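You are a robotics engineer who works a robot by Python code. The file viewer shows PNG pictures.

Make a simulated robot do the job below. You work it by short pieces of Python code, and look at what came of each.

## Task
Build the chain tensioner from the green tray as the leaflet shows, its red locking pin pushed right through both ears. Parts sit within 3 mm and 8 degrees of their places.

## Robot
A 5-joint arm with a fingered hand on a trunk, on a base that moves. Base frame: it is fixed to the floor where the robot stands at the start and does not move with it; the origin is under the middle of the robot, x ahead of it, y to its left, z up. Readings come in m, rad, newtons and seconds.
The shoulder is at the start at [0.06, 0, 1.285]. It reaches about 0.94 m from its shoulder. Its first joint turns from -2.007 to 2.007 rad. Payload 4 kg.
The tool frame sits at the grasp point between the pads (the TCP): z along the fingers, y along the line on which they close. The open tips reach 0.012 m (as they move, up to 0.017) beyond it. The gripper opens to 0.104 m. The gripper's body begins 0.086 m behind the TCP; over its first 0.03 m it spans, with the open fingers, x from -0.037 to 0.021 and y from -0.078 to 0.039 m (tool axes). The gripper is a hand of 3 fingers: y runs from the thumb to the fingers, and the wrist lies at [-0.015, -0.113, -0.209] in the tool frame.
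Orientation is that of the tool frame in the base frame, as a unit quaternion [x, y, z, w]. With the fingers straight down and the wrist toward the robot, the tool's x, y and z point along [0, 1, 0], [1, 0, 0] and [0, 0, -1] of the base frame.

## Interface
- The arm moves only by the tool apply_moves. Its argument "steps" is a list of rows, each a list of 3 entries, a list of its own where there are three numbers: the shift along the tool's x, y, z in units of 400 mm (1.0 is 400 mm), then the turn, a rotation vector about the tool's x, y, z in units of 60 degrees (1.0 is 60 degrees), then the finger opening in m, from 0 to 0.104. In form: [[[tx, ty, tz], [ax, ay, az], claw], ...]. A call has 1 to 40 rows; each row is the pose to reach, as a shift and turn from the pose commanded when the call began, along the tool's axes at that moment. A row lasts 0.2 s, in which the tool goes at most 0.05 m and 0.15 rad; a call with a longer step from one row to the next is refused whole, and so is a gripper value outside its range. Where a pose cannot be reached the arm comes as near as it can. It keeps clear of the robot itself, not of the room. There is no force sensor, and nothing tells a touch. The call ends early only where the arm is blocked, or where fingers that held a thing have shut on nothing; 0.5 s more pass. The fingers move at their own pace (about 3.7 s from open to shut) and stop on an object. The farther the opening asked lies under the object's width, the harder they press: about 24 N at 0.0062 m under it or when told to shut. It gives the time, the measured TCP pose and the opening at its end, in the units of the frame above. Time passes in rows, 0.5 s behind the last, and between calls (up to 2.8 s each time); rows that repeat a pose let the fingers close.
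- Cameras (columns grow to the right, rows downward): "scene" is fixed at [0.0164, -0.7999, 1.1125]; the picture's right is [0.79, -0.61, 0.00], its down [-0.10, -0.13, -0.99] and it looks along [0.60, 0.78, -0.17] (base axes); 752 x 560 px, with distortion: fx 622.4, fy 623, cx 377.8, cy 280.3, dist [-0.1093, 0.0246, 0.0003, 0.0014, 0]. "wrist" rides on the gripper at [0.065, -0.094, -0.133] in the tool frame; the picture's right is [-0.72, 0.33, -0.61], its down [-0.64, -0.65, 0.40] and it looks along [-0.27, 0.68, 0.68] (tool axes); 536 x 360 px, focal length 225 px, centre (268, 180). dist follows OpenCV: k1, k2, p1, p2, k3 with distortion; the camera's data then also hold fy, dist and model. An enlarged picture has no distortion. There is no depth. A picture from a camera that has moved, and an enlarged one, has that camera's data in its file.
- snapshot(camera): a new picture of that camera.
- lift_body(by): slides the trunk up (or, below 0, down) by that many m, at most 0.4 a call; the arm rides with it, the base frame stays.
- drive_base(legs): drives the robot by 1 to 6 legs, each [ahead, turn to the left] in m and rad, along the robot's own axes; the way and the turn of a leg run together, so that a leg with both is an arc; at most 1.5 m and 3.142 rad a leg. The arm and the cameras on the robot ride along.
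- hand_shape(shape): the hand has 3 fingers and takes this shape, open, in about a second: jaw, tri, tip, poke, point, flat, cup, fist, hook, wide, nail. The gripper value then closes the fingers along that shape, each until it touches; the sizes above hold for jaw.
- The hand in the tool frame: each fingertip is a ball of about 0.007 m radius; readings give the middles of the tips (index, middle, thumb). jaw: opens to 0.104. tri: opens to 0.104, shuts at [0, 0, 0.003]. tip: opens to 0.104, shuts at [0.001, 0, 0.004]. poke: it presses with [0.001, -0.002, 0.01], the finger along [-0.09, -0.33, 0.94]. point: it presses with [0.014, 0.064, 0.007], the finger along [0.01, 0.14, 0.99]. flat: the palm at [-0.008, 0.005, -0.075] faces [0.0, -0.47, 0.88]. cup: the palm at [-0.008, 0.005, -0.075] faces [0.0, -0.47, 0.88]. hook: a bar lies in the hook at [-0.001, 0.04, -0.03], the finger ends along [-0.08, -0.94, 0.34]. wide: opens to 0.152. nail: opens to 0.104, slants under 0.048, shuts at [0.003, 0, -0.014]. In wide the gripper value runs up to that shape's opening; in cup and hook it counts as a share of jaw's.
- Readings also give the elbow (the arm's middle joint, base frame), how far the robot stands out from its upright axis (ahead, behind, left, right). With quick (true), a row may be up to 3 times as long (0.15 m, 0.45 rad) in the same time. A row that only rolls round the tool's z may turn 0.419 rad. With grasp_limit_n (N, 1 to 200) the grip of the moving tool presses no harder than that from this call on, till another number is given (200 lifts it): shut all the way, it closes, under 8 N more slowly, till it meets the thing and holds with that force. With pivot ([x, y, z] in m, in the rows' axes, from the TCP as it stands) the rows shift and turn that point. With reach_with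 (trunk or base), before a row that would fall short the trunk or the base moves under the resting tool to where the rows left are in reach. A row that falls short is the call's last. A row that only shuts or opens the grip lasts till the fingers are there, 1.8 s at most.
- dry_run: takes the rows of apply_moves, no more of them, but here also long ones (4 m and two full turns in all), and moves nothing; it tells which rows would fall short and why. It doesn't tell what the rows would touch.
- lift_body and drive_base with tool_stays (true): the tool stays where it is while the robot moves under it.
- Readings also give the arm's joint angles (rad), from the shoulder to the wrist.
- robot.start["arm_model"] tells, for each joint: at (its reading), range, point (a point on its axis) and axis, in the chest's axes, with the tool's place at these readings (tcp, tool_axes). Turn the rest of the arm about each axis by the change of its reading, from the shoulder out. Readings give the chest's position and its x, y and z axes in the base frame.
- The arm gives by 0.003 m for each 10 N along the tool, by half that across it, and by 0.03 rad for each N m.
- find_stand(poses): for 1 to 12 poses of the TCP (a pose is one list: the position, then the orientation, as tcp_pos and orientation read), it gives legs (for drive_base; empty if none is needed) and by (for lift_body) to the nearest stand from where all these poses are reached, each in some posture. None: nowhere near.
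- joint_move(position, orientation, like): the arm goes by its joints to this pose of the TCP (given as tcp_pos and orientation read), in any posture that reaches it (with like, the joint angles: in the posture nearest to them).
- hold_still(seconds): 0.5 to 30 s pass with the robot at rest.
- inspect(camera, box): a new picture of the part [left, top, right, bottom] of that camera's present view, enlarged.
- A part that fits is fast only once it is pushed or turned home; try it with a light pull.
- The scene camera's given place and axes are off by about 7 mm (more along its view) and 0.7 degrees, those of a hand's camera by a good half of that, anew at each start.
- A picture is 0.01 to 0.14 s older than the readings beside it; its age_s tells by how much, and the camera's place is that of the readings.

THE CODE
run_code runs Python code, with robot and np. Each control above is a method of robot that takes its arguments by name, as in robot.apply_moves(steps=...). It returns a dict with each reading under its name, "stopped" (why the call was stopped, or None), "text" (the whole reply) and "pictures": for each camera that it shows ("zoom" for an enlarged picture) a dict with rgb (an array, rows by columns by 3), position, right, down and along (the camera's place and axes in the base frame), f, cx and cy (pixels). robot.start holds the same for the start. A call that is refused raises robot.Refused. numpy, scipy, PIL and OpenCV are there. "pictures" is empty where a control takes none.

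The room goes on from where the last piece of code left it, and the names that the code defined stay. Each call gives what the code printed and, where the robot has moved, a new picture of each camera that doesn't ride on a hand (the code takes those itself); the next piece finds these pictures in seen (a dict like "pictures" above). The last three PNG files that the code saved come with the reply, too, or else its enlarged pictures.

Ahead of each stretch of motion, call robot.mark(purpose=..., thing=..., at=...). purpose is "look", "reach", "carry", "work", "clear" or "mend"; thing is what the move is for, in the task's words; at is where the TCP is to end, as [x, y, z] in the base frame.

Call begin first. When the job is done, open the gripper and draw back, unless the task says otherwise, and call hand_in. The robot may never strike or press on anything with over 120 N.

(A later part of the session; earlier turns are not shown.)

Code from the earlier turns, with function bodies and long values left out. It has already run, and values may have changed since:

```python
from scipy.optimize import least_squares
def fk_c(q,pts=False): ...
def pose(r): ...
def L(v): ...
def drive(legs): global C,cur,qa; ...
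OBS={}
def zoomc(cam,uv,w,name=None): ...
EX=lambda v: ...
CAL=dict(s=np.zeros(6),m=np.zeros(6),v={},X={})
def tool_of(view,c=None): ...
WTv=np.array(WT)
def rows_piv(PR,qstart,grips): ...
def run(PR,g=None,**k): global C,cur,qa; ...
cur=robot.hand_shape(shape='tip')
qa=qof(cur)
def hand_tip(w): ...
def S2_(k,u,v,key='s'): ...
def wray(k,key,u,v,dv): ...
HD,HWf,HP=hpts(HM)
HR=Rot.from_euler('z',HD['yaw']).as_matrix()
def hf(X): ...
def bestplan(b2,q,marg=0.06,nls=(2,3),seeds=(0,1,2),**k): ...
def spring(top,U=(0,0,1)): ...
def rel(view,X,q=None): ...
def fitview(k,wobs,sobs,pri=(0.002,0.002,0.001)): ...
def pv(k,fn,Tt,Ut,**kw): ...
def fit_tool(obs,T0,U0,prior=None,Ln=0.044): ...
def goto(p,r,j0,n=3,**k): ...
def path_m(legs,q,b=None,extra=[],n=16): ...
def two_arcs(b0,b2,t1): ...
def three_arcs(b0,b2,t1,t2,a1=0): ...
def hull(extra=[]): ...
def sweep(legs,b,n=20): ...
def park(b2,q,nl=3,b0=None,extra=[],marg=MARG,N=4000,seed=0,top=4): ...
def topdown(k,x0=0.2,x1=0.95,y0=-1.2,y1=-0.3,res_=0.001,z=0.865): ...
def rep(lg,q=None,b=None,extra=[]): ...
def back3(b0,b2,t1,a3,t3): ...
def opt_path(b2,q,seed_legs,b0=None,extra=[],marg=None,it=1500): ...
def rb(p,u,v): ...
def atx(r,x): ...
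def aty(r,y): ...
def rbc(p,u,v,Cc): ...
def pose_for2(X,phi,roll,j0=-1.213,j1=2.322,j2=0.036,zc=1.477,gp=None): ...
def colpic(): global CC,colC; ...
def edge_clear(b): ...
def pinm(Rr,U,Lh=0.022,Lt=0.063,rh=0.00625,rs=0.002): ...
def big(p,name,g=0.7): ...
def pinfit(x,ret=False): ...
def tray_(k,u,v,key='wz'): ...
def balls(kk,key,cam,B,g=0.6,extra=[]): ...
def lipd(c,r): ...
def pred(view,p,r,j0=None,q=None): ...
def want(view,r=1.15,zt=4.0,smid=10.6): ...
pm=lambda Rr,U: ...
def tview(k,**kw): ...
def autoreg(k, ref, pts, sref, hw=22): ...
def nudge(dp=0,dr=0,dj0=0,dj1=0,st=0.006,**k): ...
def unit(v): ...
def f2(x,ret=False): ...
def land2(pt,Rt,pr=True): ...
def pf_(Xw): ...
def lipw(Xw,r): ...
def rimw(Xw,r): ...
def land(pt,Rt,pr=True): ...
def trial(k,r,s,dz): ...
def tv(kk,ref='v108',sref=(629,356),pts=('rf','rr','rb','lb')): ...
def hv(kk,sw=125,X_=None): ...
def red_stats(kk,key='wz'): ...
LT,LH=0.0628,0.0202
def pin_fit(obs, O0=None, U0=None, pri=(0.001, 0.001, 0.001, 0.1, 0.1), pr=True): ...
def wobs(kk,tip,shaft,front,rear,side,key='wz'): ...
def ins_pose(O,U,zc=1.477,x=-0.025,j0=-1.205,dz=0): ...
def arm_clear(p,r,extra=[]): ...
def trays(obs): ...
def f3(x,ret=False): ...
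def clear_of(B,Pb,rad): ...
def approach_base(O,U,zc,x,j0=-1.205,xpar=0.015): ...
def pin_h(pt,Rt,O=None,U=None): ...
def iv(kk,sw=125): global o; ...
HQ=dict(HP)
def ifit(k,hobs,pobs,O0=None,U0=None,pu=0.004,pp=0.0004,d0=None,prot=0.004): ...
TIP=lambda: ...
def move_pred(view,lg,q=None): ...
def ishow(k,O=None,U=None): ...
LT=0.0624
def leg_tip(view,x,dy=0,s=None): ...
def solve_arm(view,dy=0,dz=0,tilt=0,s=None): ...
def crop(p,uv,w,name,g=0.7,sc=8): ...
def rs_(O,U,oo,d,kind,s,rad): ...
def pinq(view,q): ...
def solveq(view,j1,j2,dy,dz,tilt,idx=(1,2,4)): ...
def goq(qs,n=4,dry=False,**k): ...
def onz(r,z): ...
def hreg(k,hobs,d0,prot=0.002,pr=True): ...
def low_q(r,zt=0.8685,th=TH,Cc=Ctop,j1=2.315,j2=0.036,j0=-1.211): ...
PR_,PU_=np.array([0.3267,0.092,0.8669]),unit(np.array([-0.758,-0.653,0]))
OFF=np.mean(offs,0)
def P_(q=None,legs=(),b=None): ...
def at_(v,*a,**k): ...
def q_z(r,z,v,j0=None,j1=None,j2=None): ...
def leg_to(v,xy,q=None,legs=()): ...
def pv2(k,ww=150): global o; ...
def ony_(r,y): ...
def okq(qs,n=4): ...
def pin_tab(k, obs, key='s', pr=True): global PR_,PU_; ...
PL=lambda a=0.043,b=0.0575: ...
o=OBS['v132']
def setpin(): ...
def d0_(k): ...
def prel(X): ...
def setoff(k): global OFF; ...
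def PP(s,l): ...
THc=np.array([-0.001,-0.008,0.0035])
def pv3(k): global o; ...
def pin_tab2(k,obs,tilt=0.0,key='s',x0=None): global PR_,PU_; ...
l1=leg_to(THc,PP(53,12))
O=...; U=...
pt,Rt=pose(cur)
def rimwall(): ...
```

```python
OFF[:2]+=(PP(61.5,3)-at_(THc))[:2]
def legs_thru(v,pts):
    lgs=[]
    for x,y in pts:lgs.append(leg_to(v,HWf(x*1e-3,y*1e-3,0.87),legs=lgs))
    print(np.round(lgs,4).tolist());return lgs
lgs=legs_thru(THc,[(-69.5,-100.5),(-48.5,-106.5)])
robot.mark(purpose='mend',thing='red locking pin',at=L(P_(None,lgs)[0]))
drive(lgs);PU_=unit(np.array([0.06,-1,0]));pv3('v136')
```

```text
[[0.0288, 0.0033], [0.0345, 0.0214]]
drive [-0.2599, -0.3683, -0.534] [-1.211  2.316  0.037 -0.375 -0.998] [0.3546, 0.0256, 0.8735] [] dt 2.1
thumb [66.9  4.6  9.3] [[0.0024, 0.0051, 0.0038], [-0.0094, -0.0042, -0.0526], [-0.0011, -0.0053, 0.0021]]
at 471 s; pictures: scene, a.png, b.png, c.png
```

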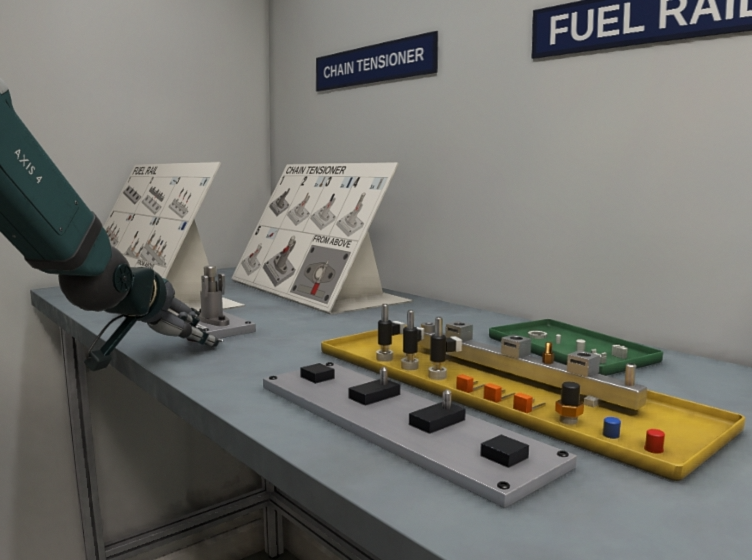

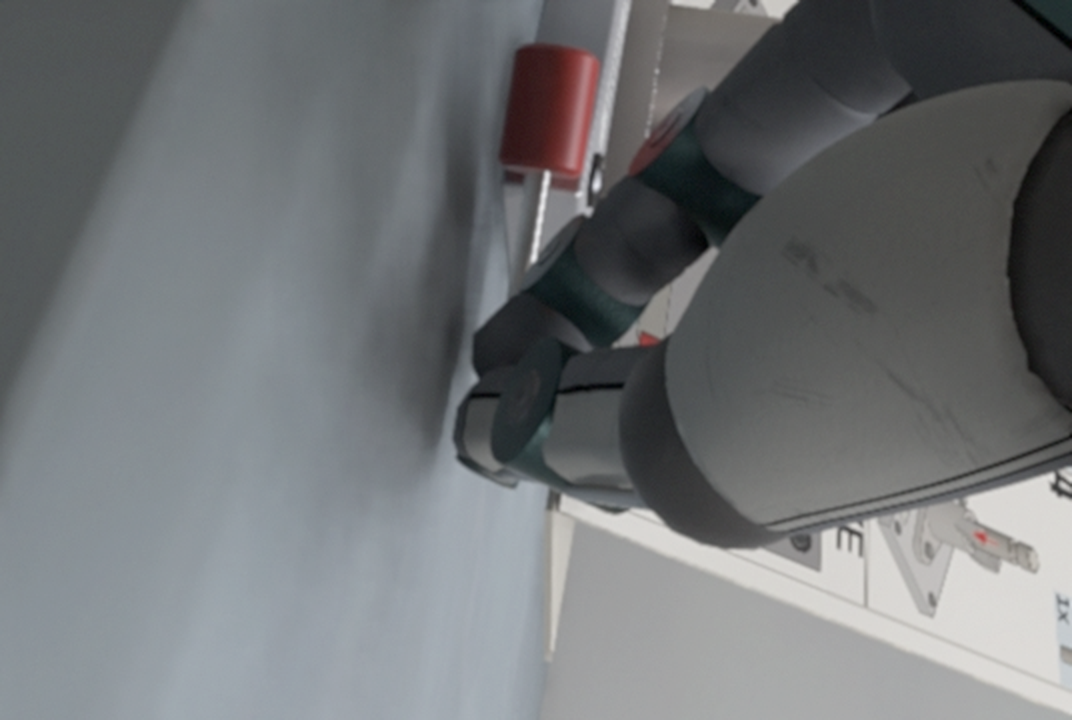

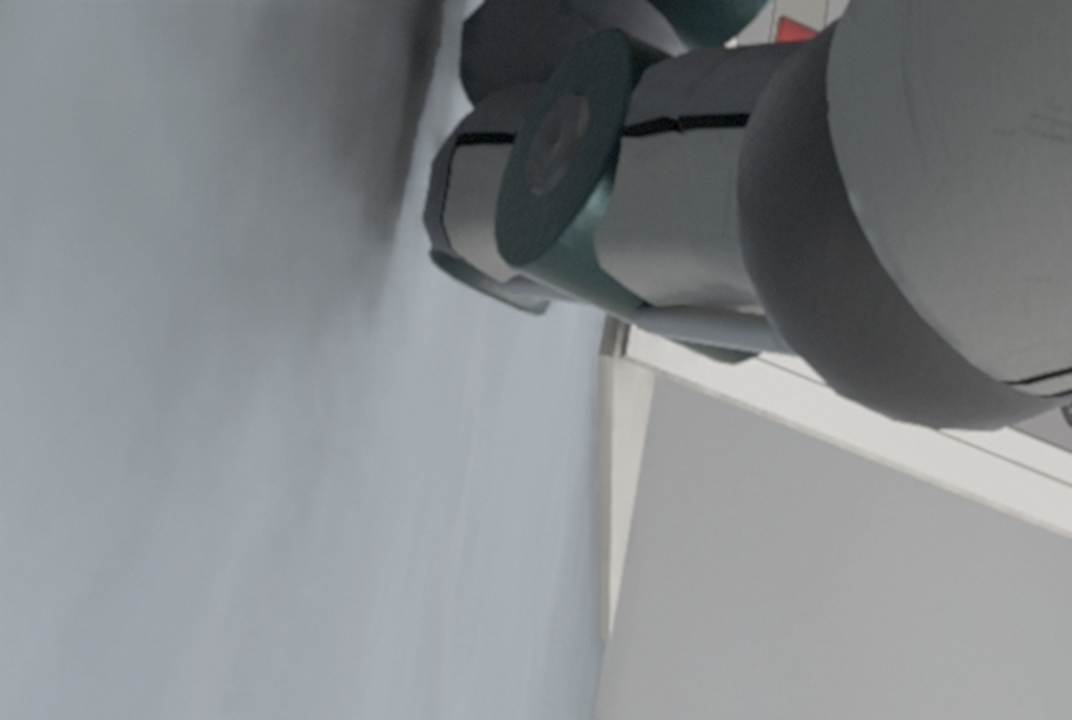

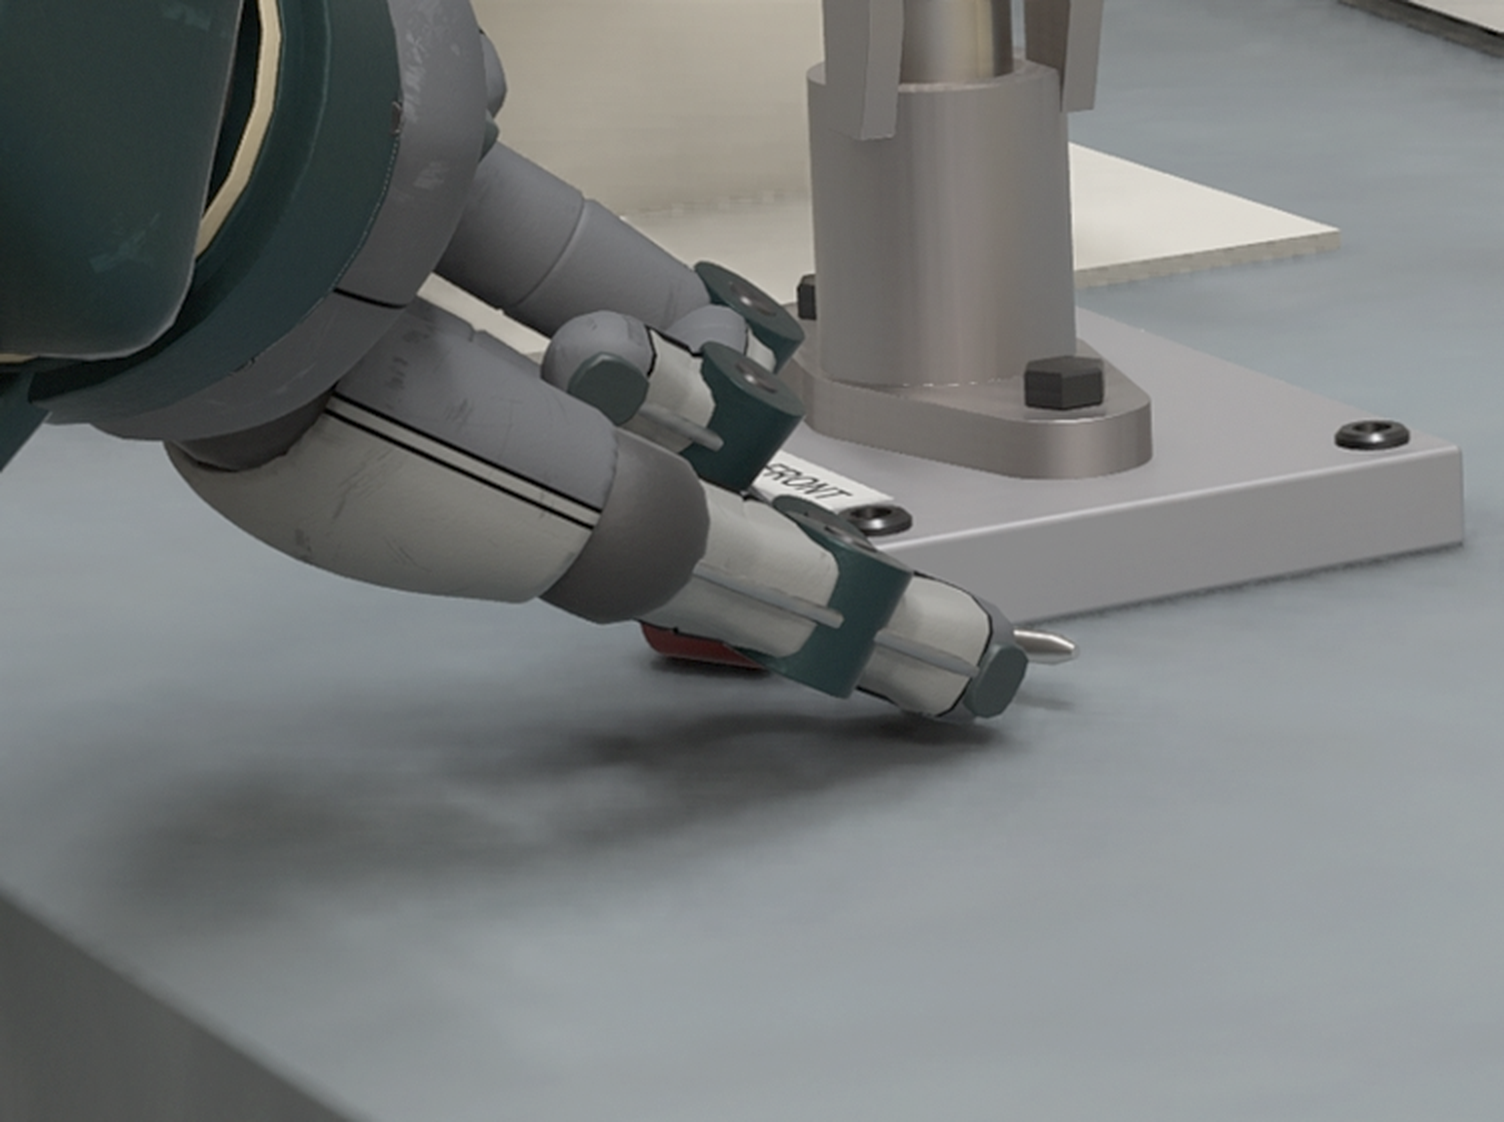

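```python
def tfit(k,hobs,pobs,x0,sobs=(),prot=0.004,pp=0.002):
    # joint fit: hand pose and a pin that lies level on the table
    global PR_,PU_
    tool_of(k);d0=d0_(k);p0,R0=OBS[k]['nom']
    def mk(x):return np.array([x[6],x[7],0.8669]),np.array([np.cos(x[8]),np.sin(x[8]),0])
    def f(x):
        d=x[:6];O,U=mk(x);r=[]
        for n,key,u,v in hobs:oo,dd=wray(k,key,u,v,d);r+=list(np.cross(HQ[n]-oo,unit(dd)))
        for key,u,v,kind,s,rad in pobs:
            oo,dd=S2_(k,u,v,key) if key[0]=='s' else wray(k,key,u,v,d);r+=rs_(O,U,oo,unit(dd),kind,s,rad)
        for Pt,u,v in sobs:oo,dd=S2_(k,u,v);r+=list(0.4*np.cross(p0+d[:3]+EX(d[3:])@R0@np.array(Pt)-oo,unit(dd)))
        return np.r_[np.array(r)/0.0003,(d-d0)[:3]/pp,(d-d0)[3:]/prot]
    s=least_squares(f,np.r_[d0,x0],x_scale=[1e-3]*8+[0.02]);CAL['v'][k]=s.x[:6];PR_,PU_=mk(s.x)
    print('rear',PR_.round(4),'hf',hf(PR_).round(4),'az %.1f (housing %.1f)'%(np.degrees(s.x[8])%360,np.degrees(s.x[8]-0.0666)%360),'dd',(s.x[:6]-d0).round(4),'res',(s.fun[:-6]*0.3).round(1))
    print('corner in pin frame',prel(HQ['FRb']))
def tshow(k,key='w2'):
    ft=np.array(cur['fingertips']);B=[list(ft[2])+[0.0072],list(ft[0])+[0.006]];e=pinm(PR_,PU_,LH,LT,0.0069,0.002)+PL(0.044,0.0588)
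    balls(k,'s','s',B,extra=e).save('c.png');balls(k,key,'w',B,extra=e).save('b.png')
print(hf(onz(S2_('v136',1075,651),0.8669)))
tfit('v136',[('FR','w2',597,180)],[('s',1075,651,'c',LT,0),('s',680,657,'s',0,0.0069),('s',755,667,'s',0,0.0069),('s',1020,629,'s',0,0.002),('w2',546,170,'c',LH,0),('w2',558,48,'c',0,0)],[0.345,0.075,np.radians(315)],sobs=[(cur['fingertips'][2],960,655)])
tshow('v136')
```

```text
[-0.0313 -0.0958  0.8669]
rear [0.3454 0.0805 0.8669] hf [-0.0589 -0.0409  0.8669] az 299.7 (housing 295.9) dd [ 0.0006  0.0003 -0.0011 -0.     -0.0002  0.0003] res [-0.2  0.3  0.2  0.3 -0.1  0.2  0.2  0.1  0.1  0.5 -0.6  0.1 -0.2  0.2 -0.3  0.4 -0.2 -0.2]
corner in pin frame [22.6  5.6  0. ]
at 471 s; pictures: c.png, b.png
```

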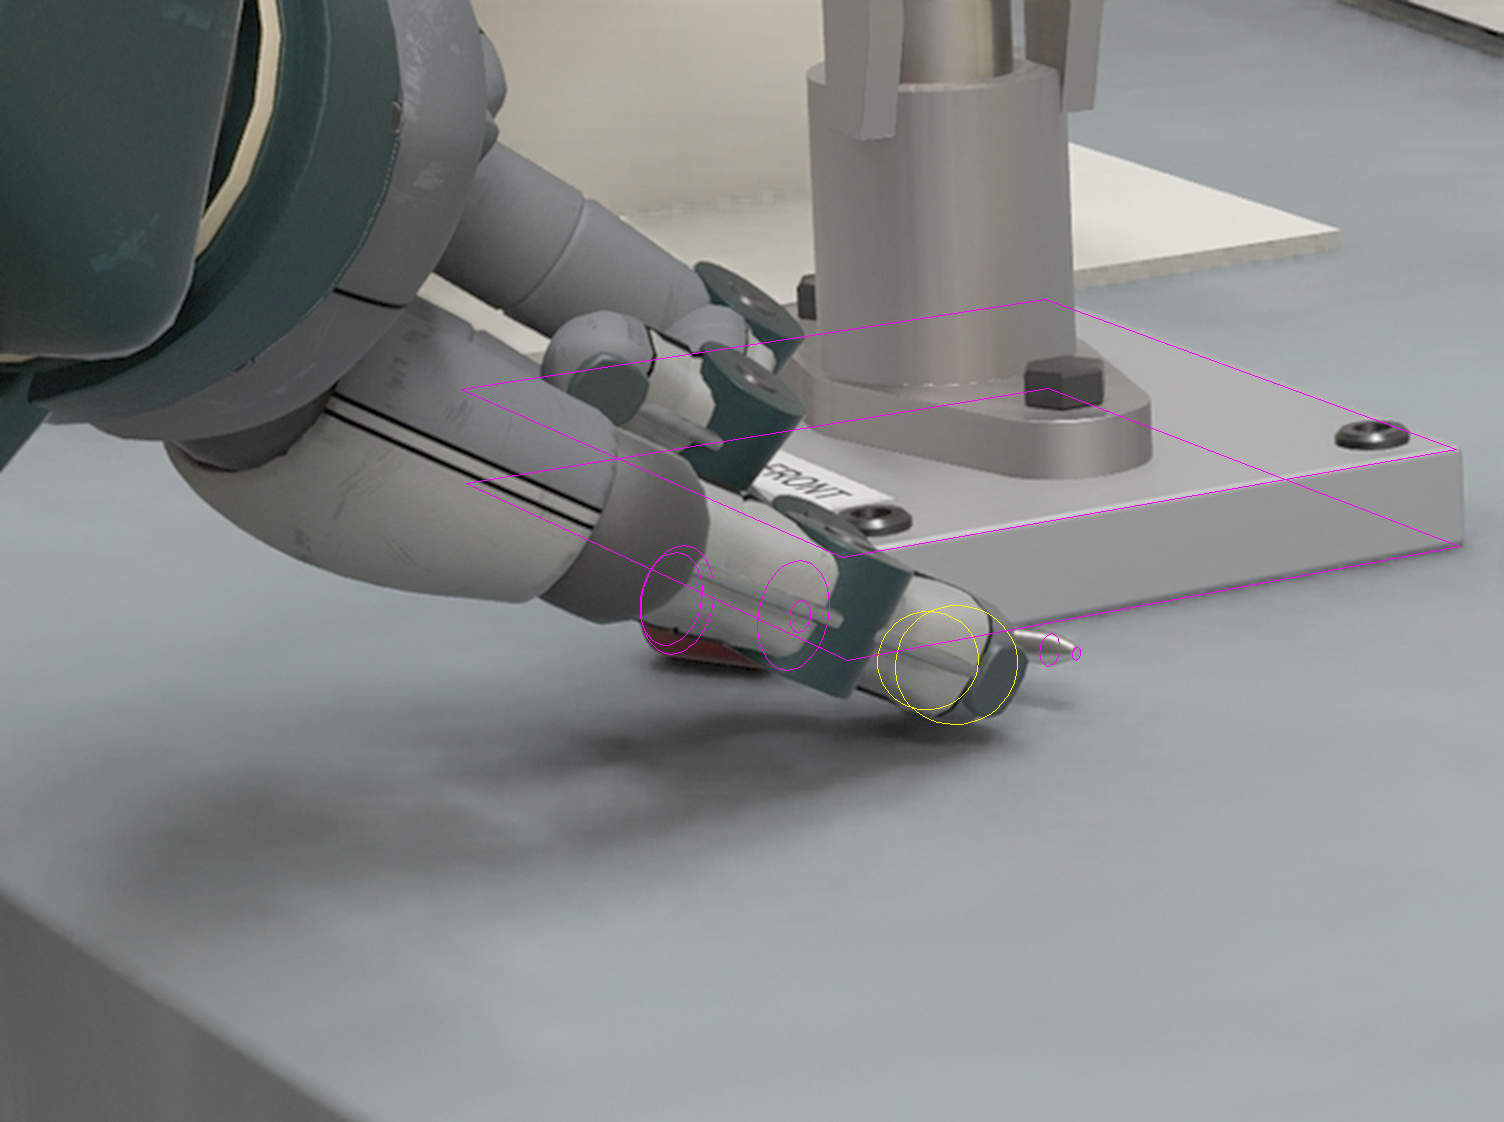

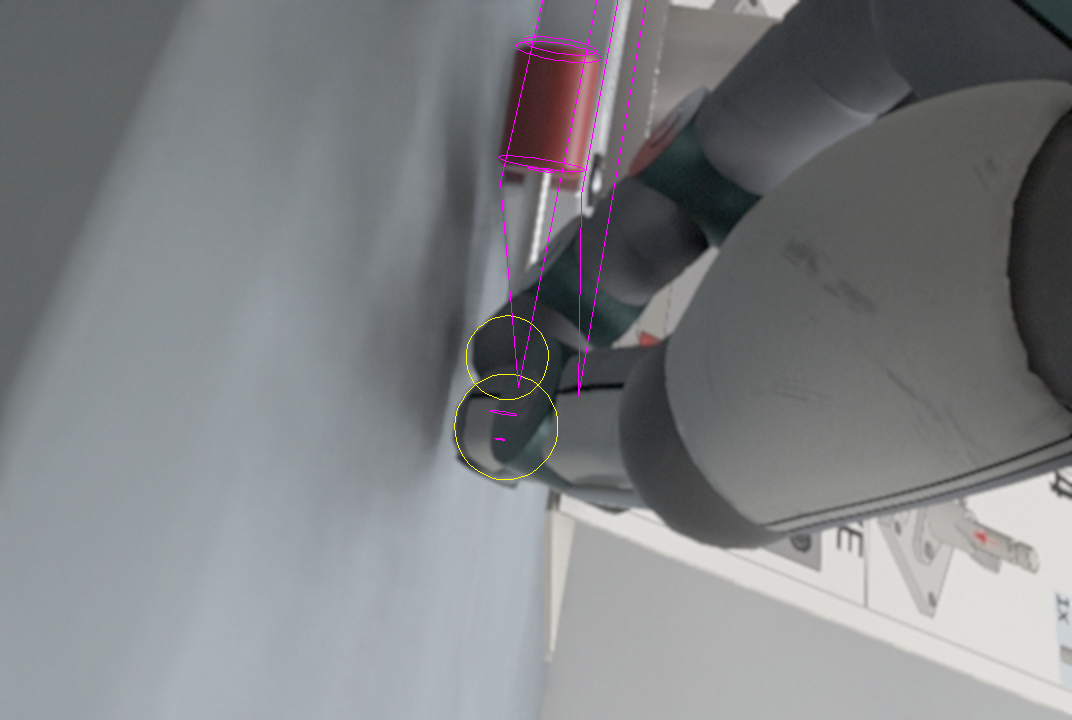

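```python
setoff('v136')
def plate_clear(p,R,w,shift=0):
    H=hand_tip(w)[:63].copy();H[:,1]+=shift;X=np.array([hf(p+R@h[:3]) for h in H])
    d=np.abs(X-[0,0,0.867])-[0.044,0.0588,0.007];d1=np.linalg.norm(np.maximum(d,0),axis=1)+np.minimum(d.max(1),0)-H[:,3]
    d2=np.linalg.norm(X-[-0.036,-0.0509,0.8725],axis=1)-0.0045-H[:,3];d=np.minimum(d1,d2);return round(d.min()*1e3,1),int(d.argmin())
IXc=np.array([0.0024,0.0051,0.0038]);THc=np.array([-0.0015,-0.0056,0.003])
def ixp(th,rho):t=np.radians(th);return np.array([-44,-58.8])+rho*np.array([np.cos(t),np.sin(t)])-10*np.array([-np.sin(t),np.cos(t)])
print(hf(at_(IXc)),prel(at_(IXc)))
for r in [-1.0,-0.8]:
    q=qa if r==-1.0 else q_z(r,0.8685,THc)
    for rho in [27,31]:
        print(r,rho,'index z',at_(IXc,q)[2].round(4),[(th,plate_clear(*P_(q,[leg_to(IXc,HWf(*ixp(th,rho)*1e-3,0.87),q)]),-0.004)) for th in [330,335,340,345,350]])
balls('v136','w2','w',hand_tip(-0.004)[:21:2]).save('b.png')
```

```text
OFF [ 0.002   0.0001 -0.0027  0.0036  0.0028 -0.0071] vs reading [ 0.0025  0.0008 -0.0026]
[-0.0482 -0.0904  0.8675] [ 49.2 -11.9   7.5]
-1.0 27 index z 0.8675 [(330, (np.float64(2.4), 8)), (335, (np.float64(1.1), 8)), (340, (np.float64(-0.1), 8)), (345, (np.float64(-1.3), 6)), (350, (np.float64(-3.0), 6))]
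-1.0 31 index z 0.8675 [(330, (np.float64(3.7), 9)), (335, (np.float64(2.5), 8)), (340, (np.float64(0.9), 8)), (345, (np.float64(-0.6), 8)), (350, (np.float64(-2.4), 6))]
-0.8 27 index z 0.8685 [(330, (np.float64(5.9), 6)), (335, (np.float64(4.5), 6)), (340, (np.float64(3.0), 6)), (345, (np.float64(1.5), 6)), (350, (np.float64(0.1), 6))]
-0.8 31 index z 0.8685 [(330, (np.float64(7.4), 8)), (335, (np.float64(5.9), 6)), (340, (np.float64(4.1), 6)), (345, (np.float64(2.3), 6)), (350, (np.float64(0.5), 6))]
at 471 s; pictures: b.png
```

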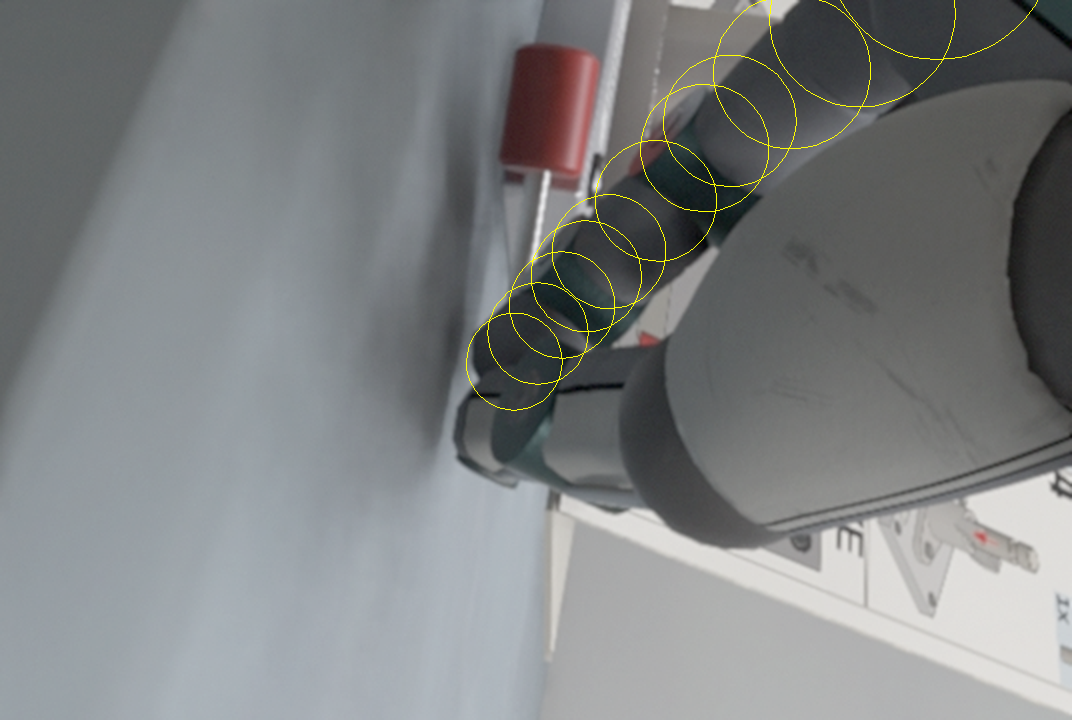

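```python
lgs=legs_thru(IXc,[ixp(315,30),ixp(335,30)])
robot.mark(purpose='mend',thing='red locking pin',at=L(P_(None,lgs)[0]))
drive(lgs);PR_=HWf(-0.066,-0.052,0.8669);PU_=unit(np.array([0.93,-0.36,0]));pv3('v137')
o['w3']=zoomc('wrist',(268,200),130);big(o['w3'],'b.png',0.6)
```

```text
[[0.0392, 0.039], [0.0246, 0.031]]
drive [-0.2047, -0.3996, -0.463] [-1.211  2.316  0.037 -0.375 -0.998] [0.3798, 0.0386, 0.8727] [] dt 2.8
thumb [ 56.7 -17.6   9.3] [[0.0031, 0.0049, 0.004], [-0.0094, -0.0042, -0.0526], [-0.0005, -0.0058, 0.0024]]
at 474 s; pictures: scene, a.png, c.png, b.png
```

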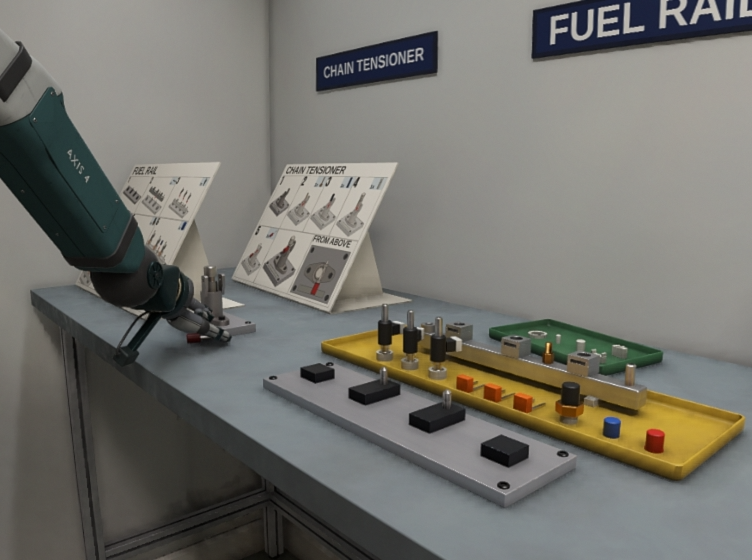

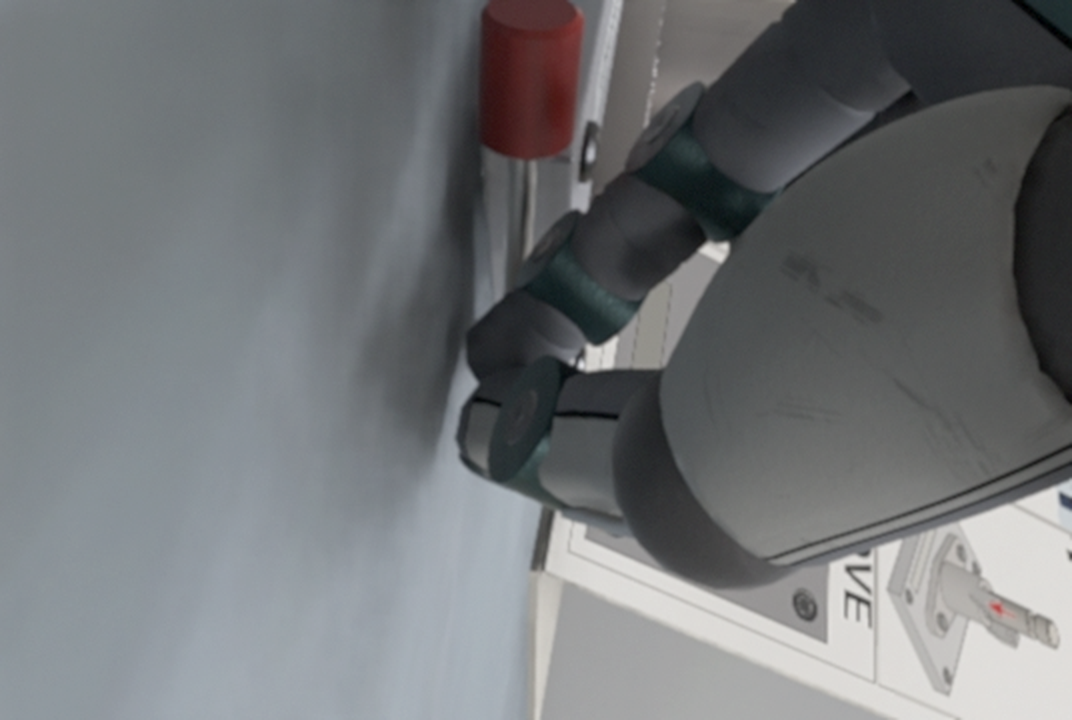

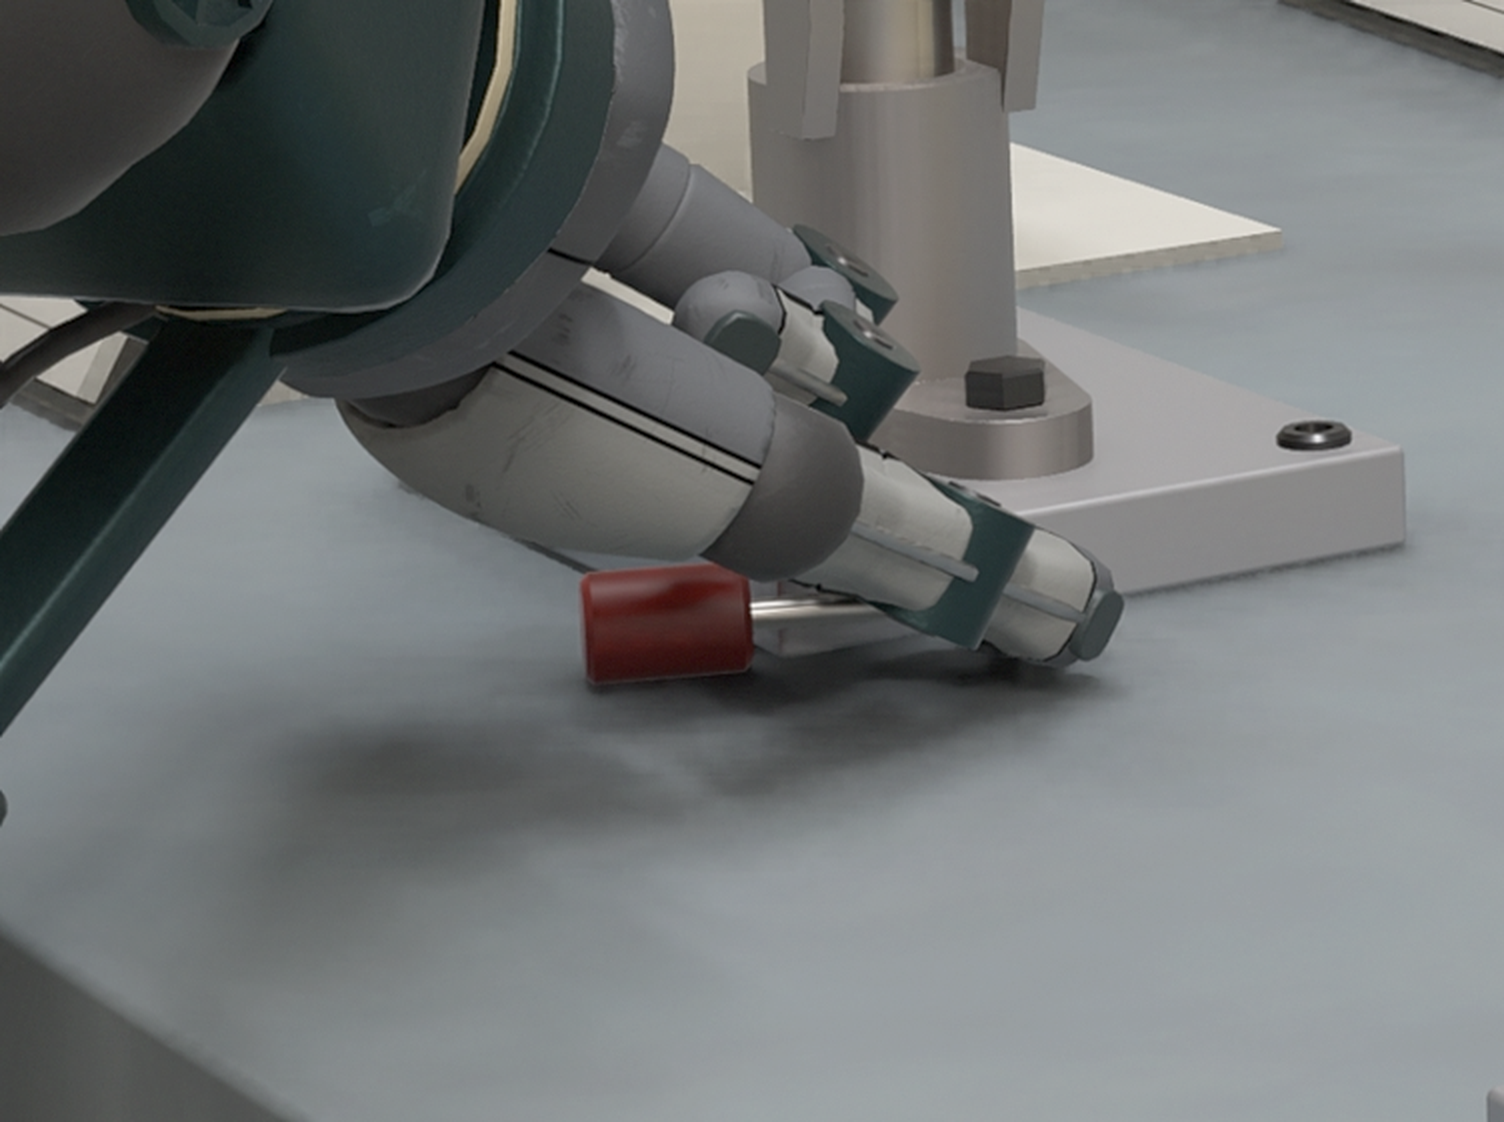

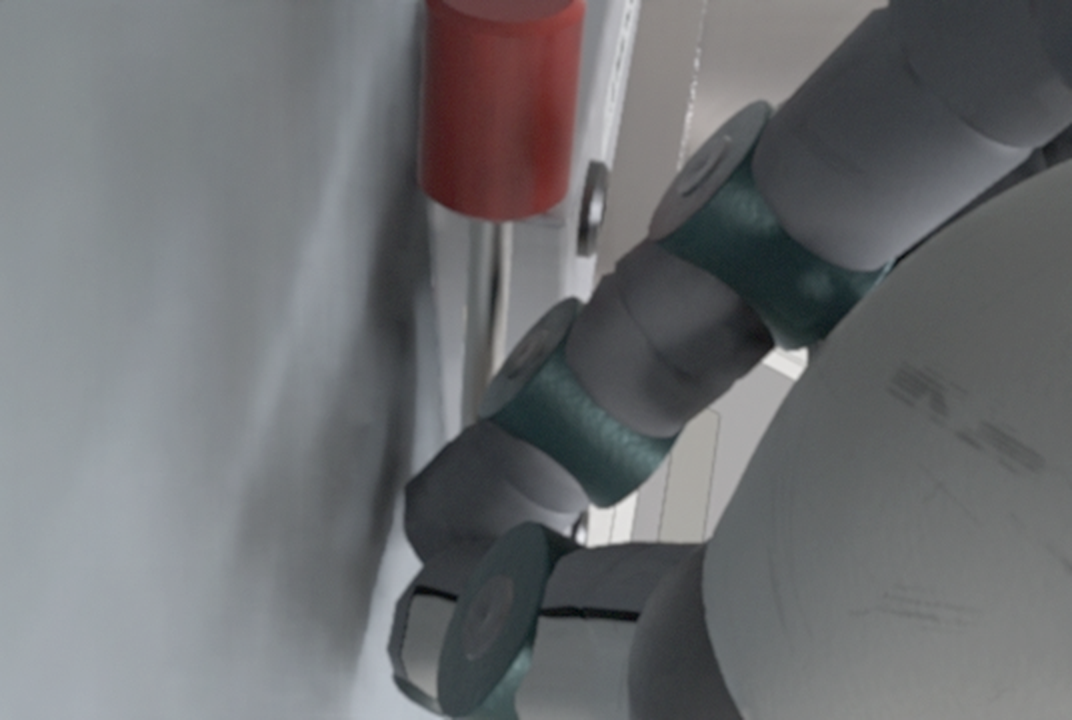

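```python
pob=[('s',582,625,'r',0,0.006),('s',753,630,'r',LH,0.006),('s',600,572,'s',0,0.0069),('s',700,565,'s',0,0.0069),('s',600,684,'s',0,0.0069),('s',740,671,'s',0,0.0069),('s',780,600,'s',0,0.002),
('w2',532,12,'c',0,0),('w3',497,220,'r',LH-0.001,0.0069),('w3',421,150,'s',0,0.0069),('w3',573,150,'s',0,0.0069),('w3',463,400,'s',0,0.002),('w3',467,300,'s',0,0.002),('w3',509,300,'s',0,0.002)]
tfit('v137',[('FR','w3',596,208),('FRt','w3',566,228)],pob,[0.336,0.066,np.radians(350)],sobs=[(cur['fingertips'][2],1058,605)])
tshow('v137')
```

```text
rear [0.3369 0.0681 0.8669] hf [-0.0682 -0.0527  0.8669] az 344.6 (housing 340.8) dd [-0.0007  0.0008  0.0002 -0.0005 -0.0005 -0.0013] res [ 0.   0.   0.5 -0.2  0.2 -0.2 -0.3 -0.1  0.3  0.  -0.2 -0.1 -0.3  0.  -0.1 -0.6 -0.1 -0.3 -0.1 -0.2 -0.1  0.   0.5 -0.3 -0.3]
corner in pin frame [24.9  2.2  0. ]
at 474 s; pictures: c.png, b.png
```

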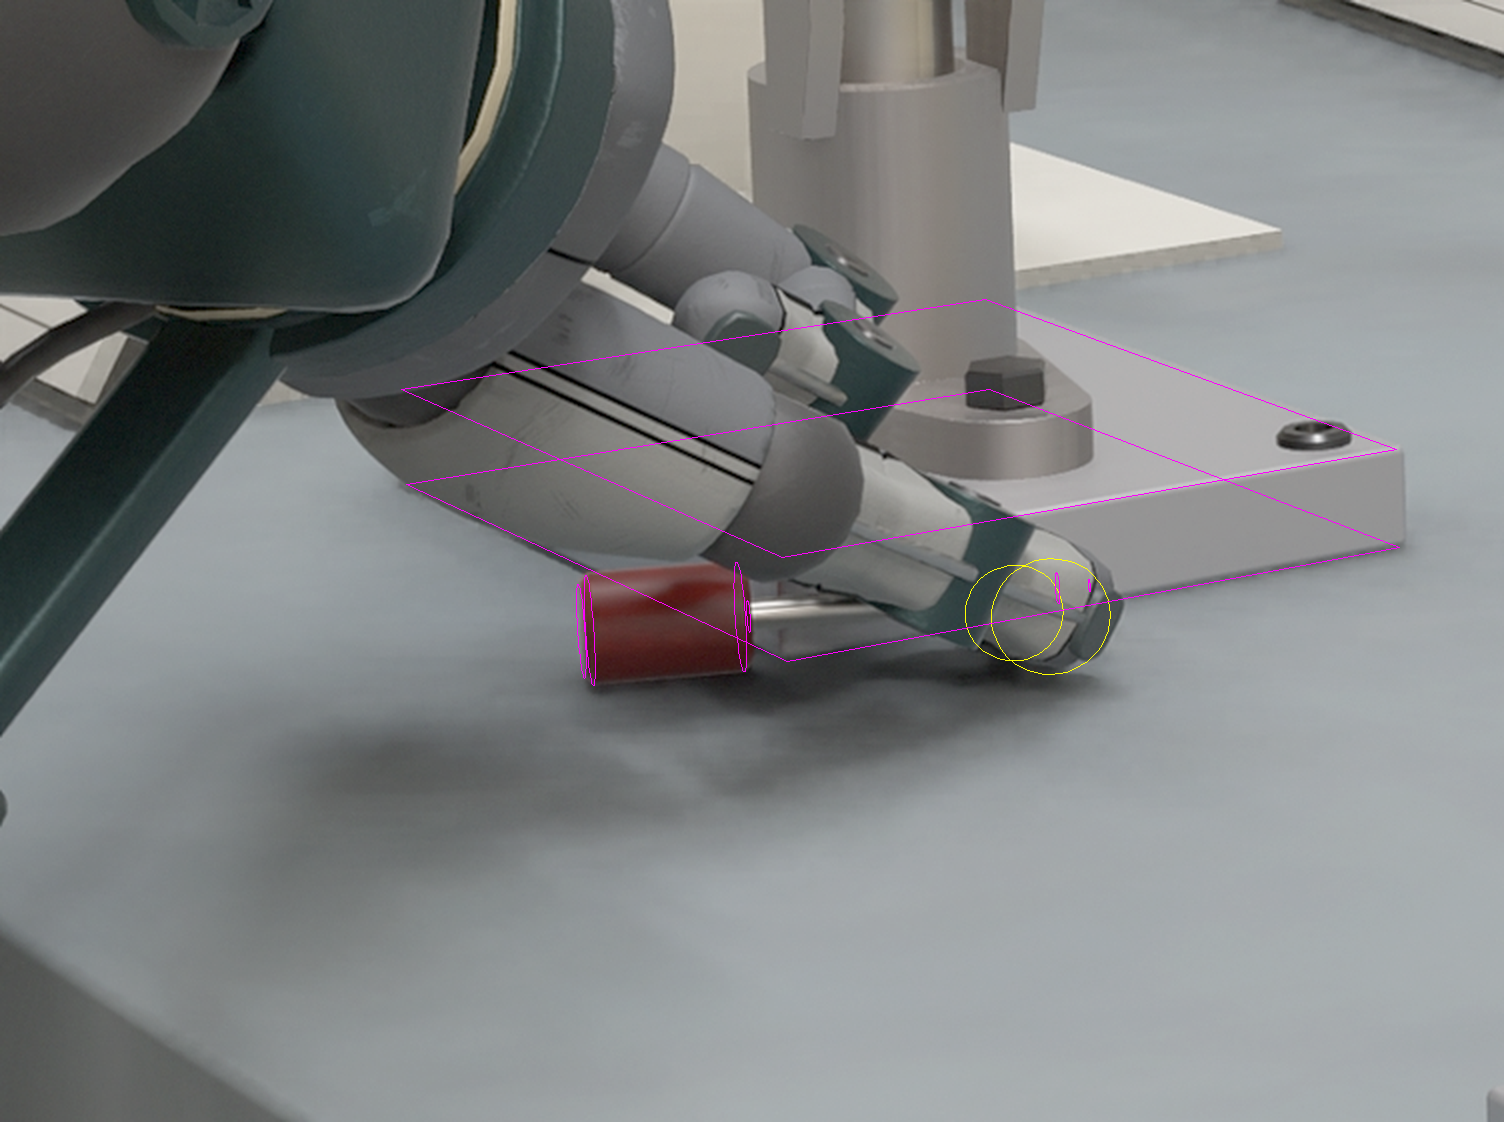

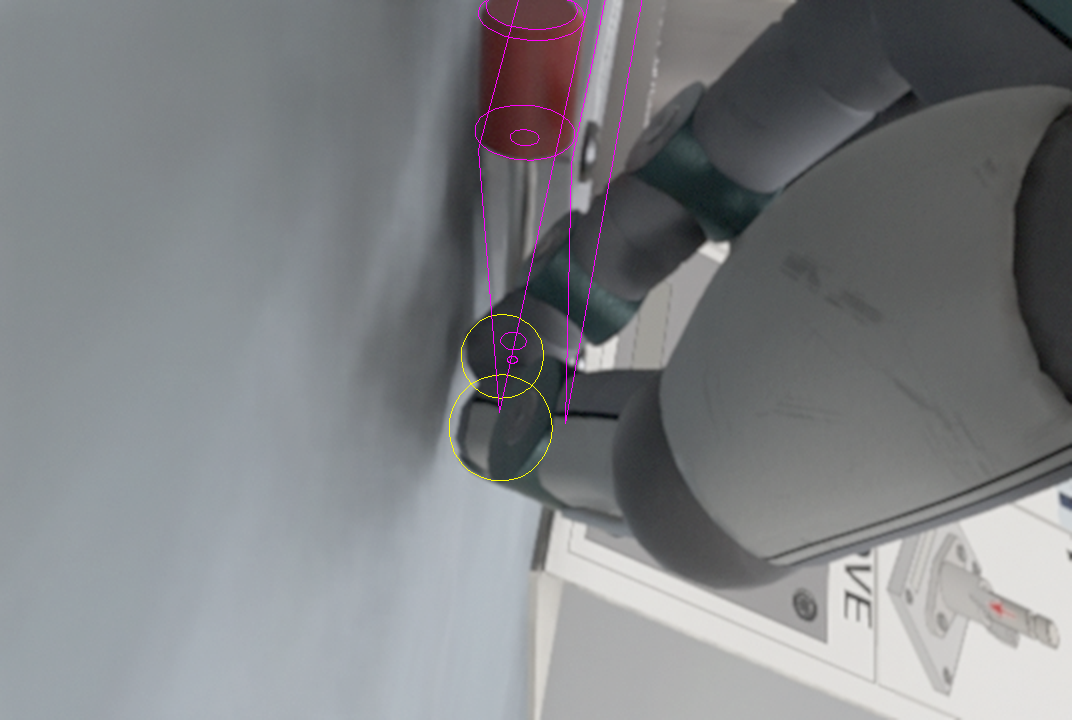

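```python
setoff('v137')
q1=q_z(-0.92,at_(IXc)[2]+0.0012,IXc,j0=qa[0]-0.010,j1=2.316,j2=0.036)
q2=q_z(-1.0,0.884,IXc,j0=qa[0]-0.006,j1=2.317,j2=0.036)
q3=q_z(-1.08,0.889,IXc,j0=-1.205,j1=2.317,j2=0.036)
for q in (qa,q1,q2,q3):print(prel(at_(IXc,q)),plate_clear(*P_(q),-0.004,0.001))
Q=[qa,q1,q2,q3];ns=[4,6,4];PRq=[fk_c(a+(b-a)*t) for a,b,n in zip(Q[:-1],Q[1:],ns) for t in np.linspace(0,1,n+1)[1:]];gs=[0.0]*9+[0.027]*5
tx=robot.dry_run(steps=rows_piv(PRq,qa,gs),pivot=L(WTv))['text'];print(tx[:200])
if 'every row' in tx:
    robot.mark(purpose='mend',thing='red locking pin',at=L(P_(q3)[0]));GR=0.027
    run(PRq,gs);print(cur['stopped']);pv3('v138');o['w3']=zoomc('wrist',(255,200),130);big(o['w3'],'b.png',0.6)
```

```text
OFF [ 0.0012  0.0009 -0.0025  0.0031  0.0022 -0.0085] vs reading [ 0.0022 -0.0001 -0.0016]
[ 51.7 -10.6   7.8] (np.float64(1.0), 8)
[44.  -4.6  9. ] (np.float64(-2.6), 5)
[52.8 -0.8 24. ] (np.float64(8.6), 1)
[63.4 -5.  29. ] (np.float64(16.5), 3)
every row is in reach
fingertips at the last pose, as now bent (base frame): [[0.395, 0.047, 0.89], [0.352, 0.032, 0.928], [0.395, 0.035, 0.892]]
[-1.211  2.313  0.045 -0.469 -1.04 ] pitch 18.2 [0.3885, 0.0452, 0.8915] 0.0298 ["out of reach, approached as far as the arm can: row 13 (row 13: the arm would meet the robot's body; short by 0.004 m and 0.017 rad)"]
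None
thumb [ 62.1 -13.3  28.4] [[-0.0004, 0.0216, 0.0037], [-0.0088, -0.0038, -0.0472], [-0.0003, -0.0222, 0.0029]]
at 477 s; pictures: scene, a.png, c.png, b.png
```

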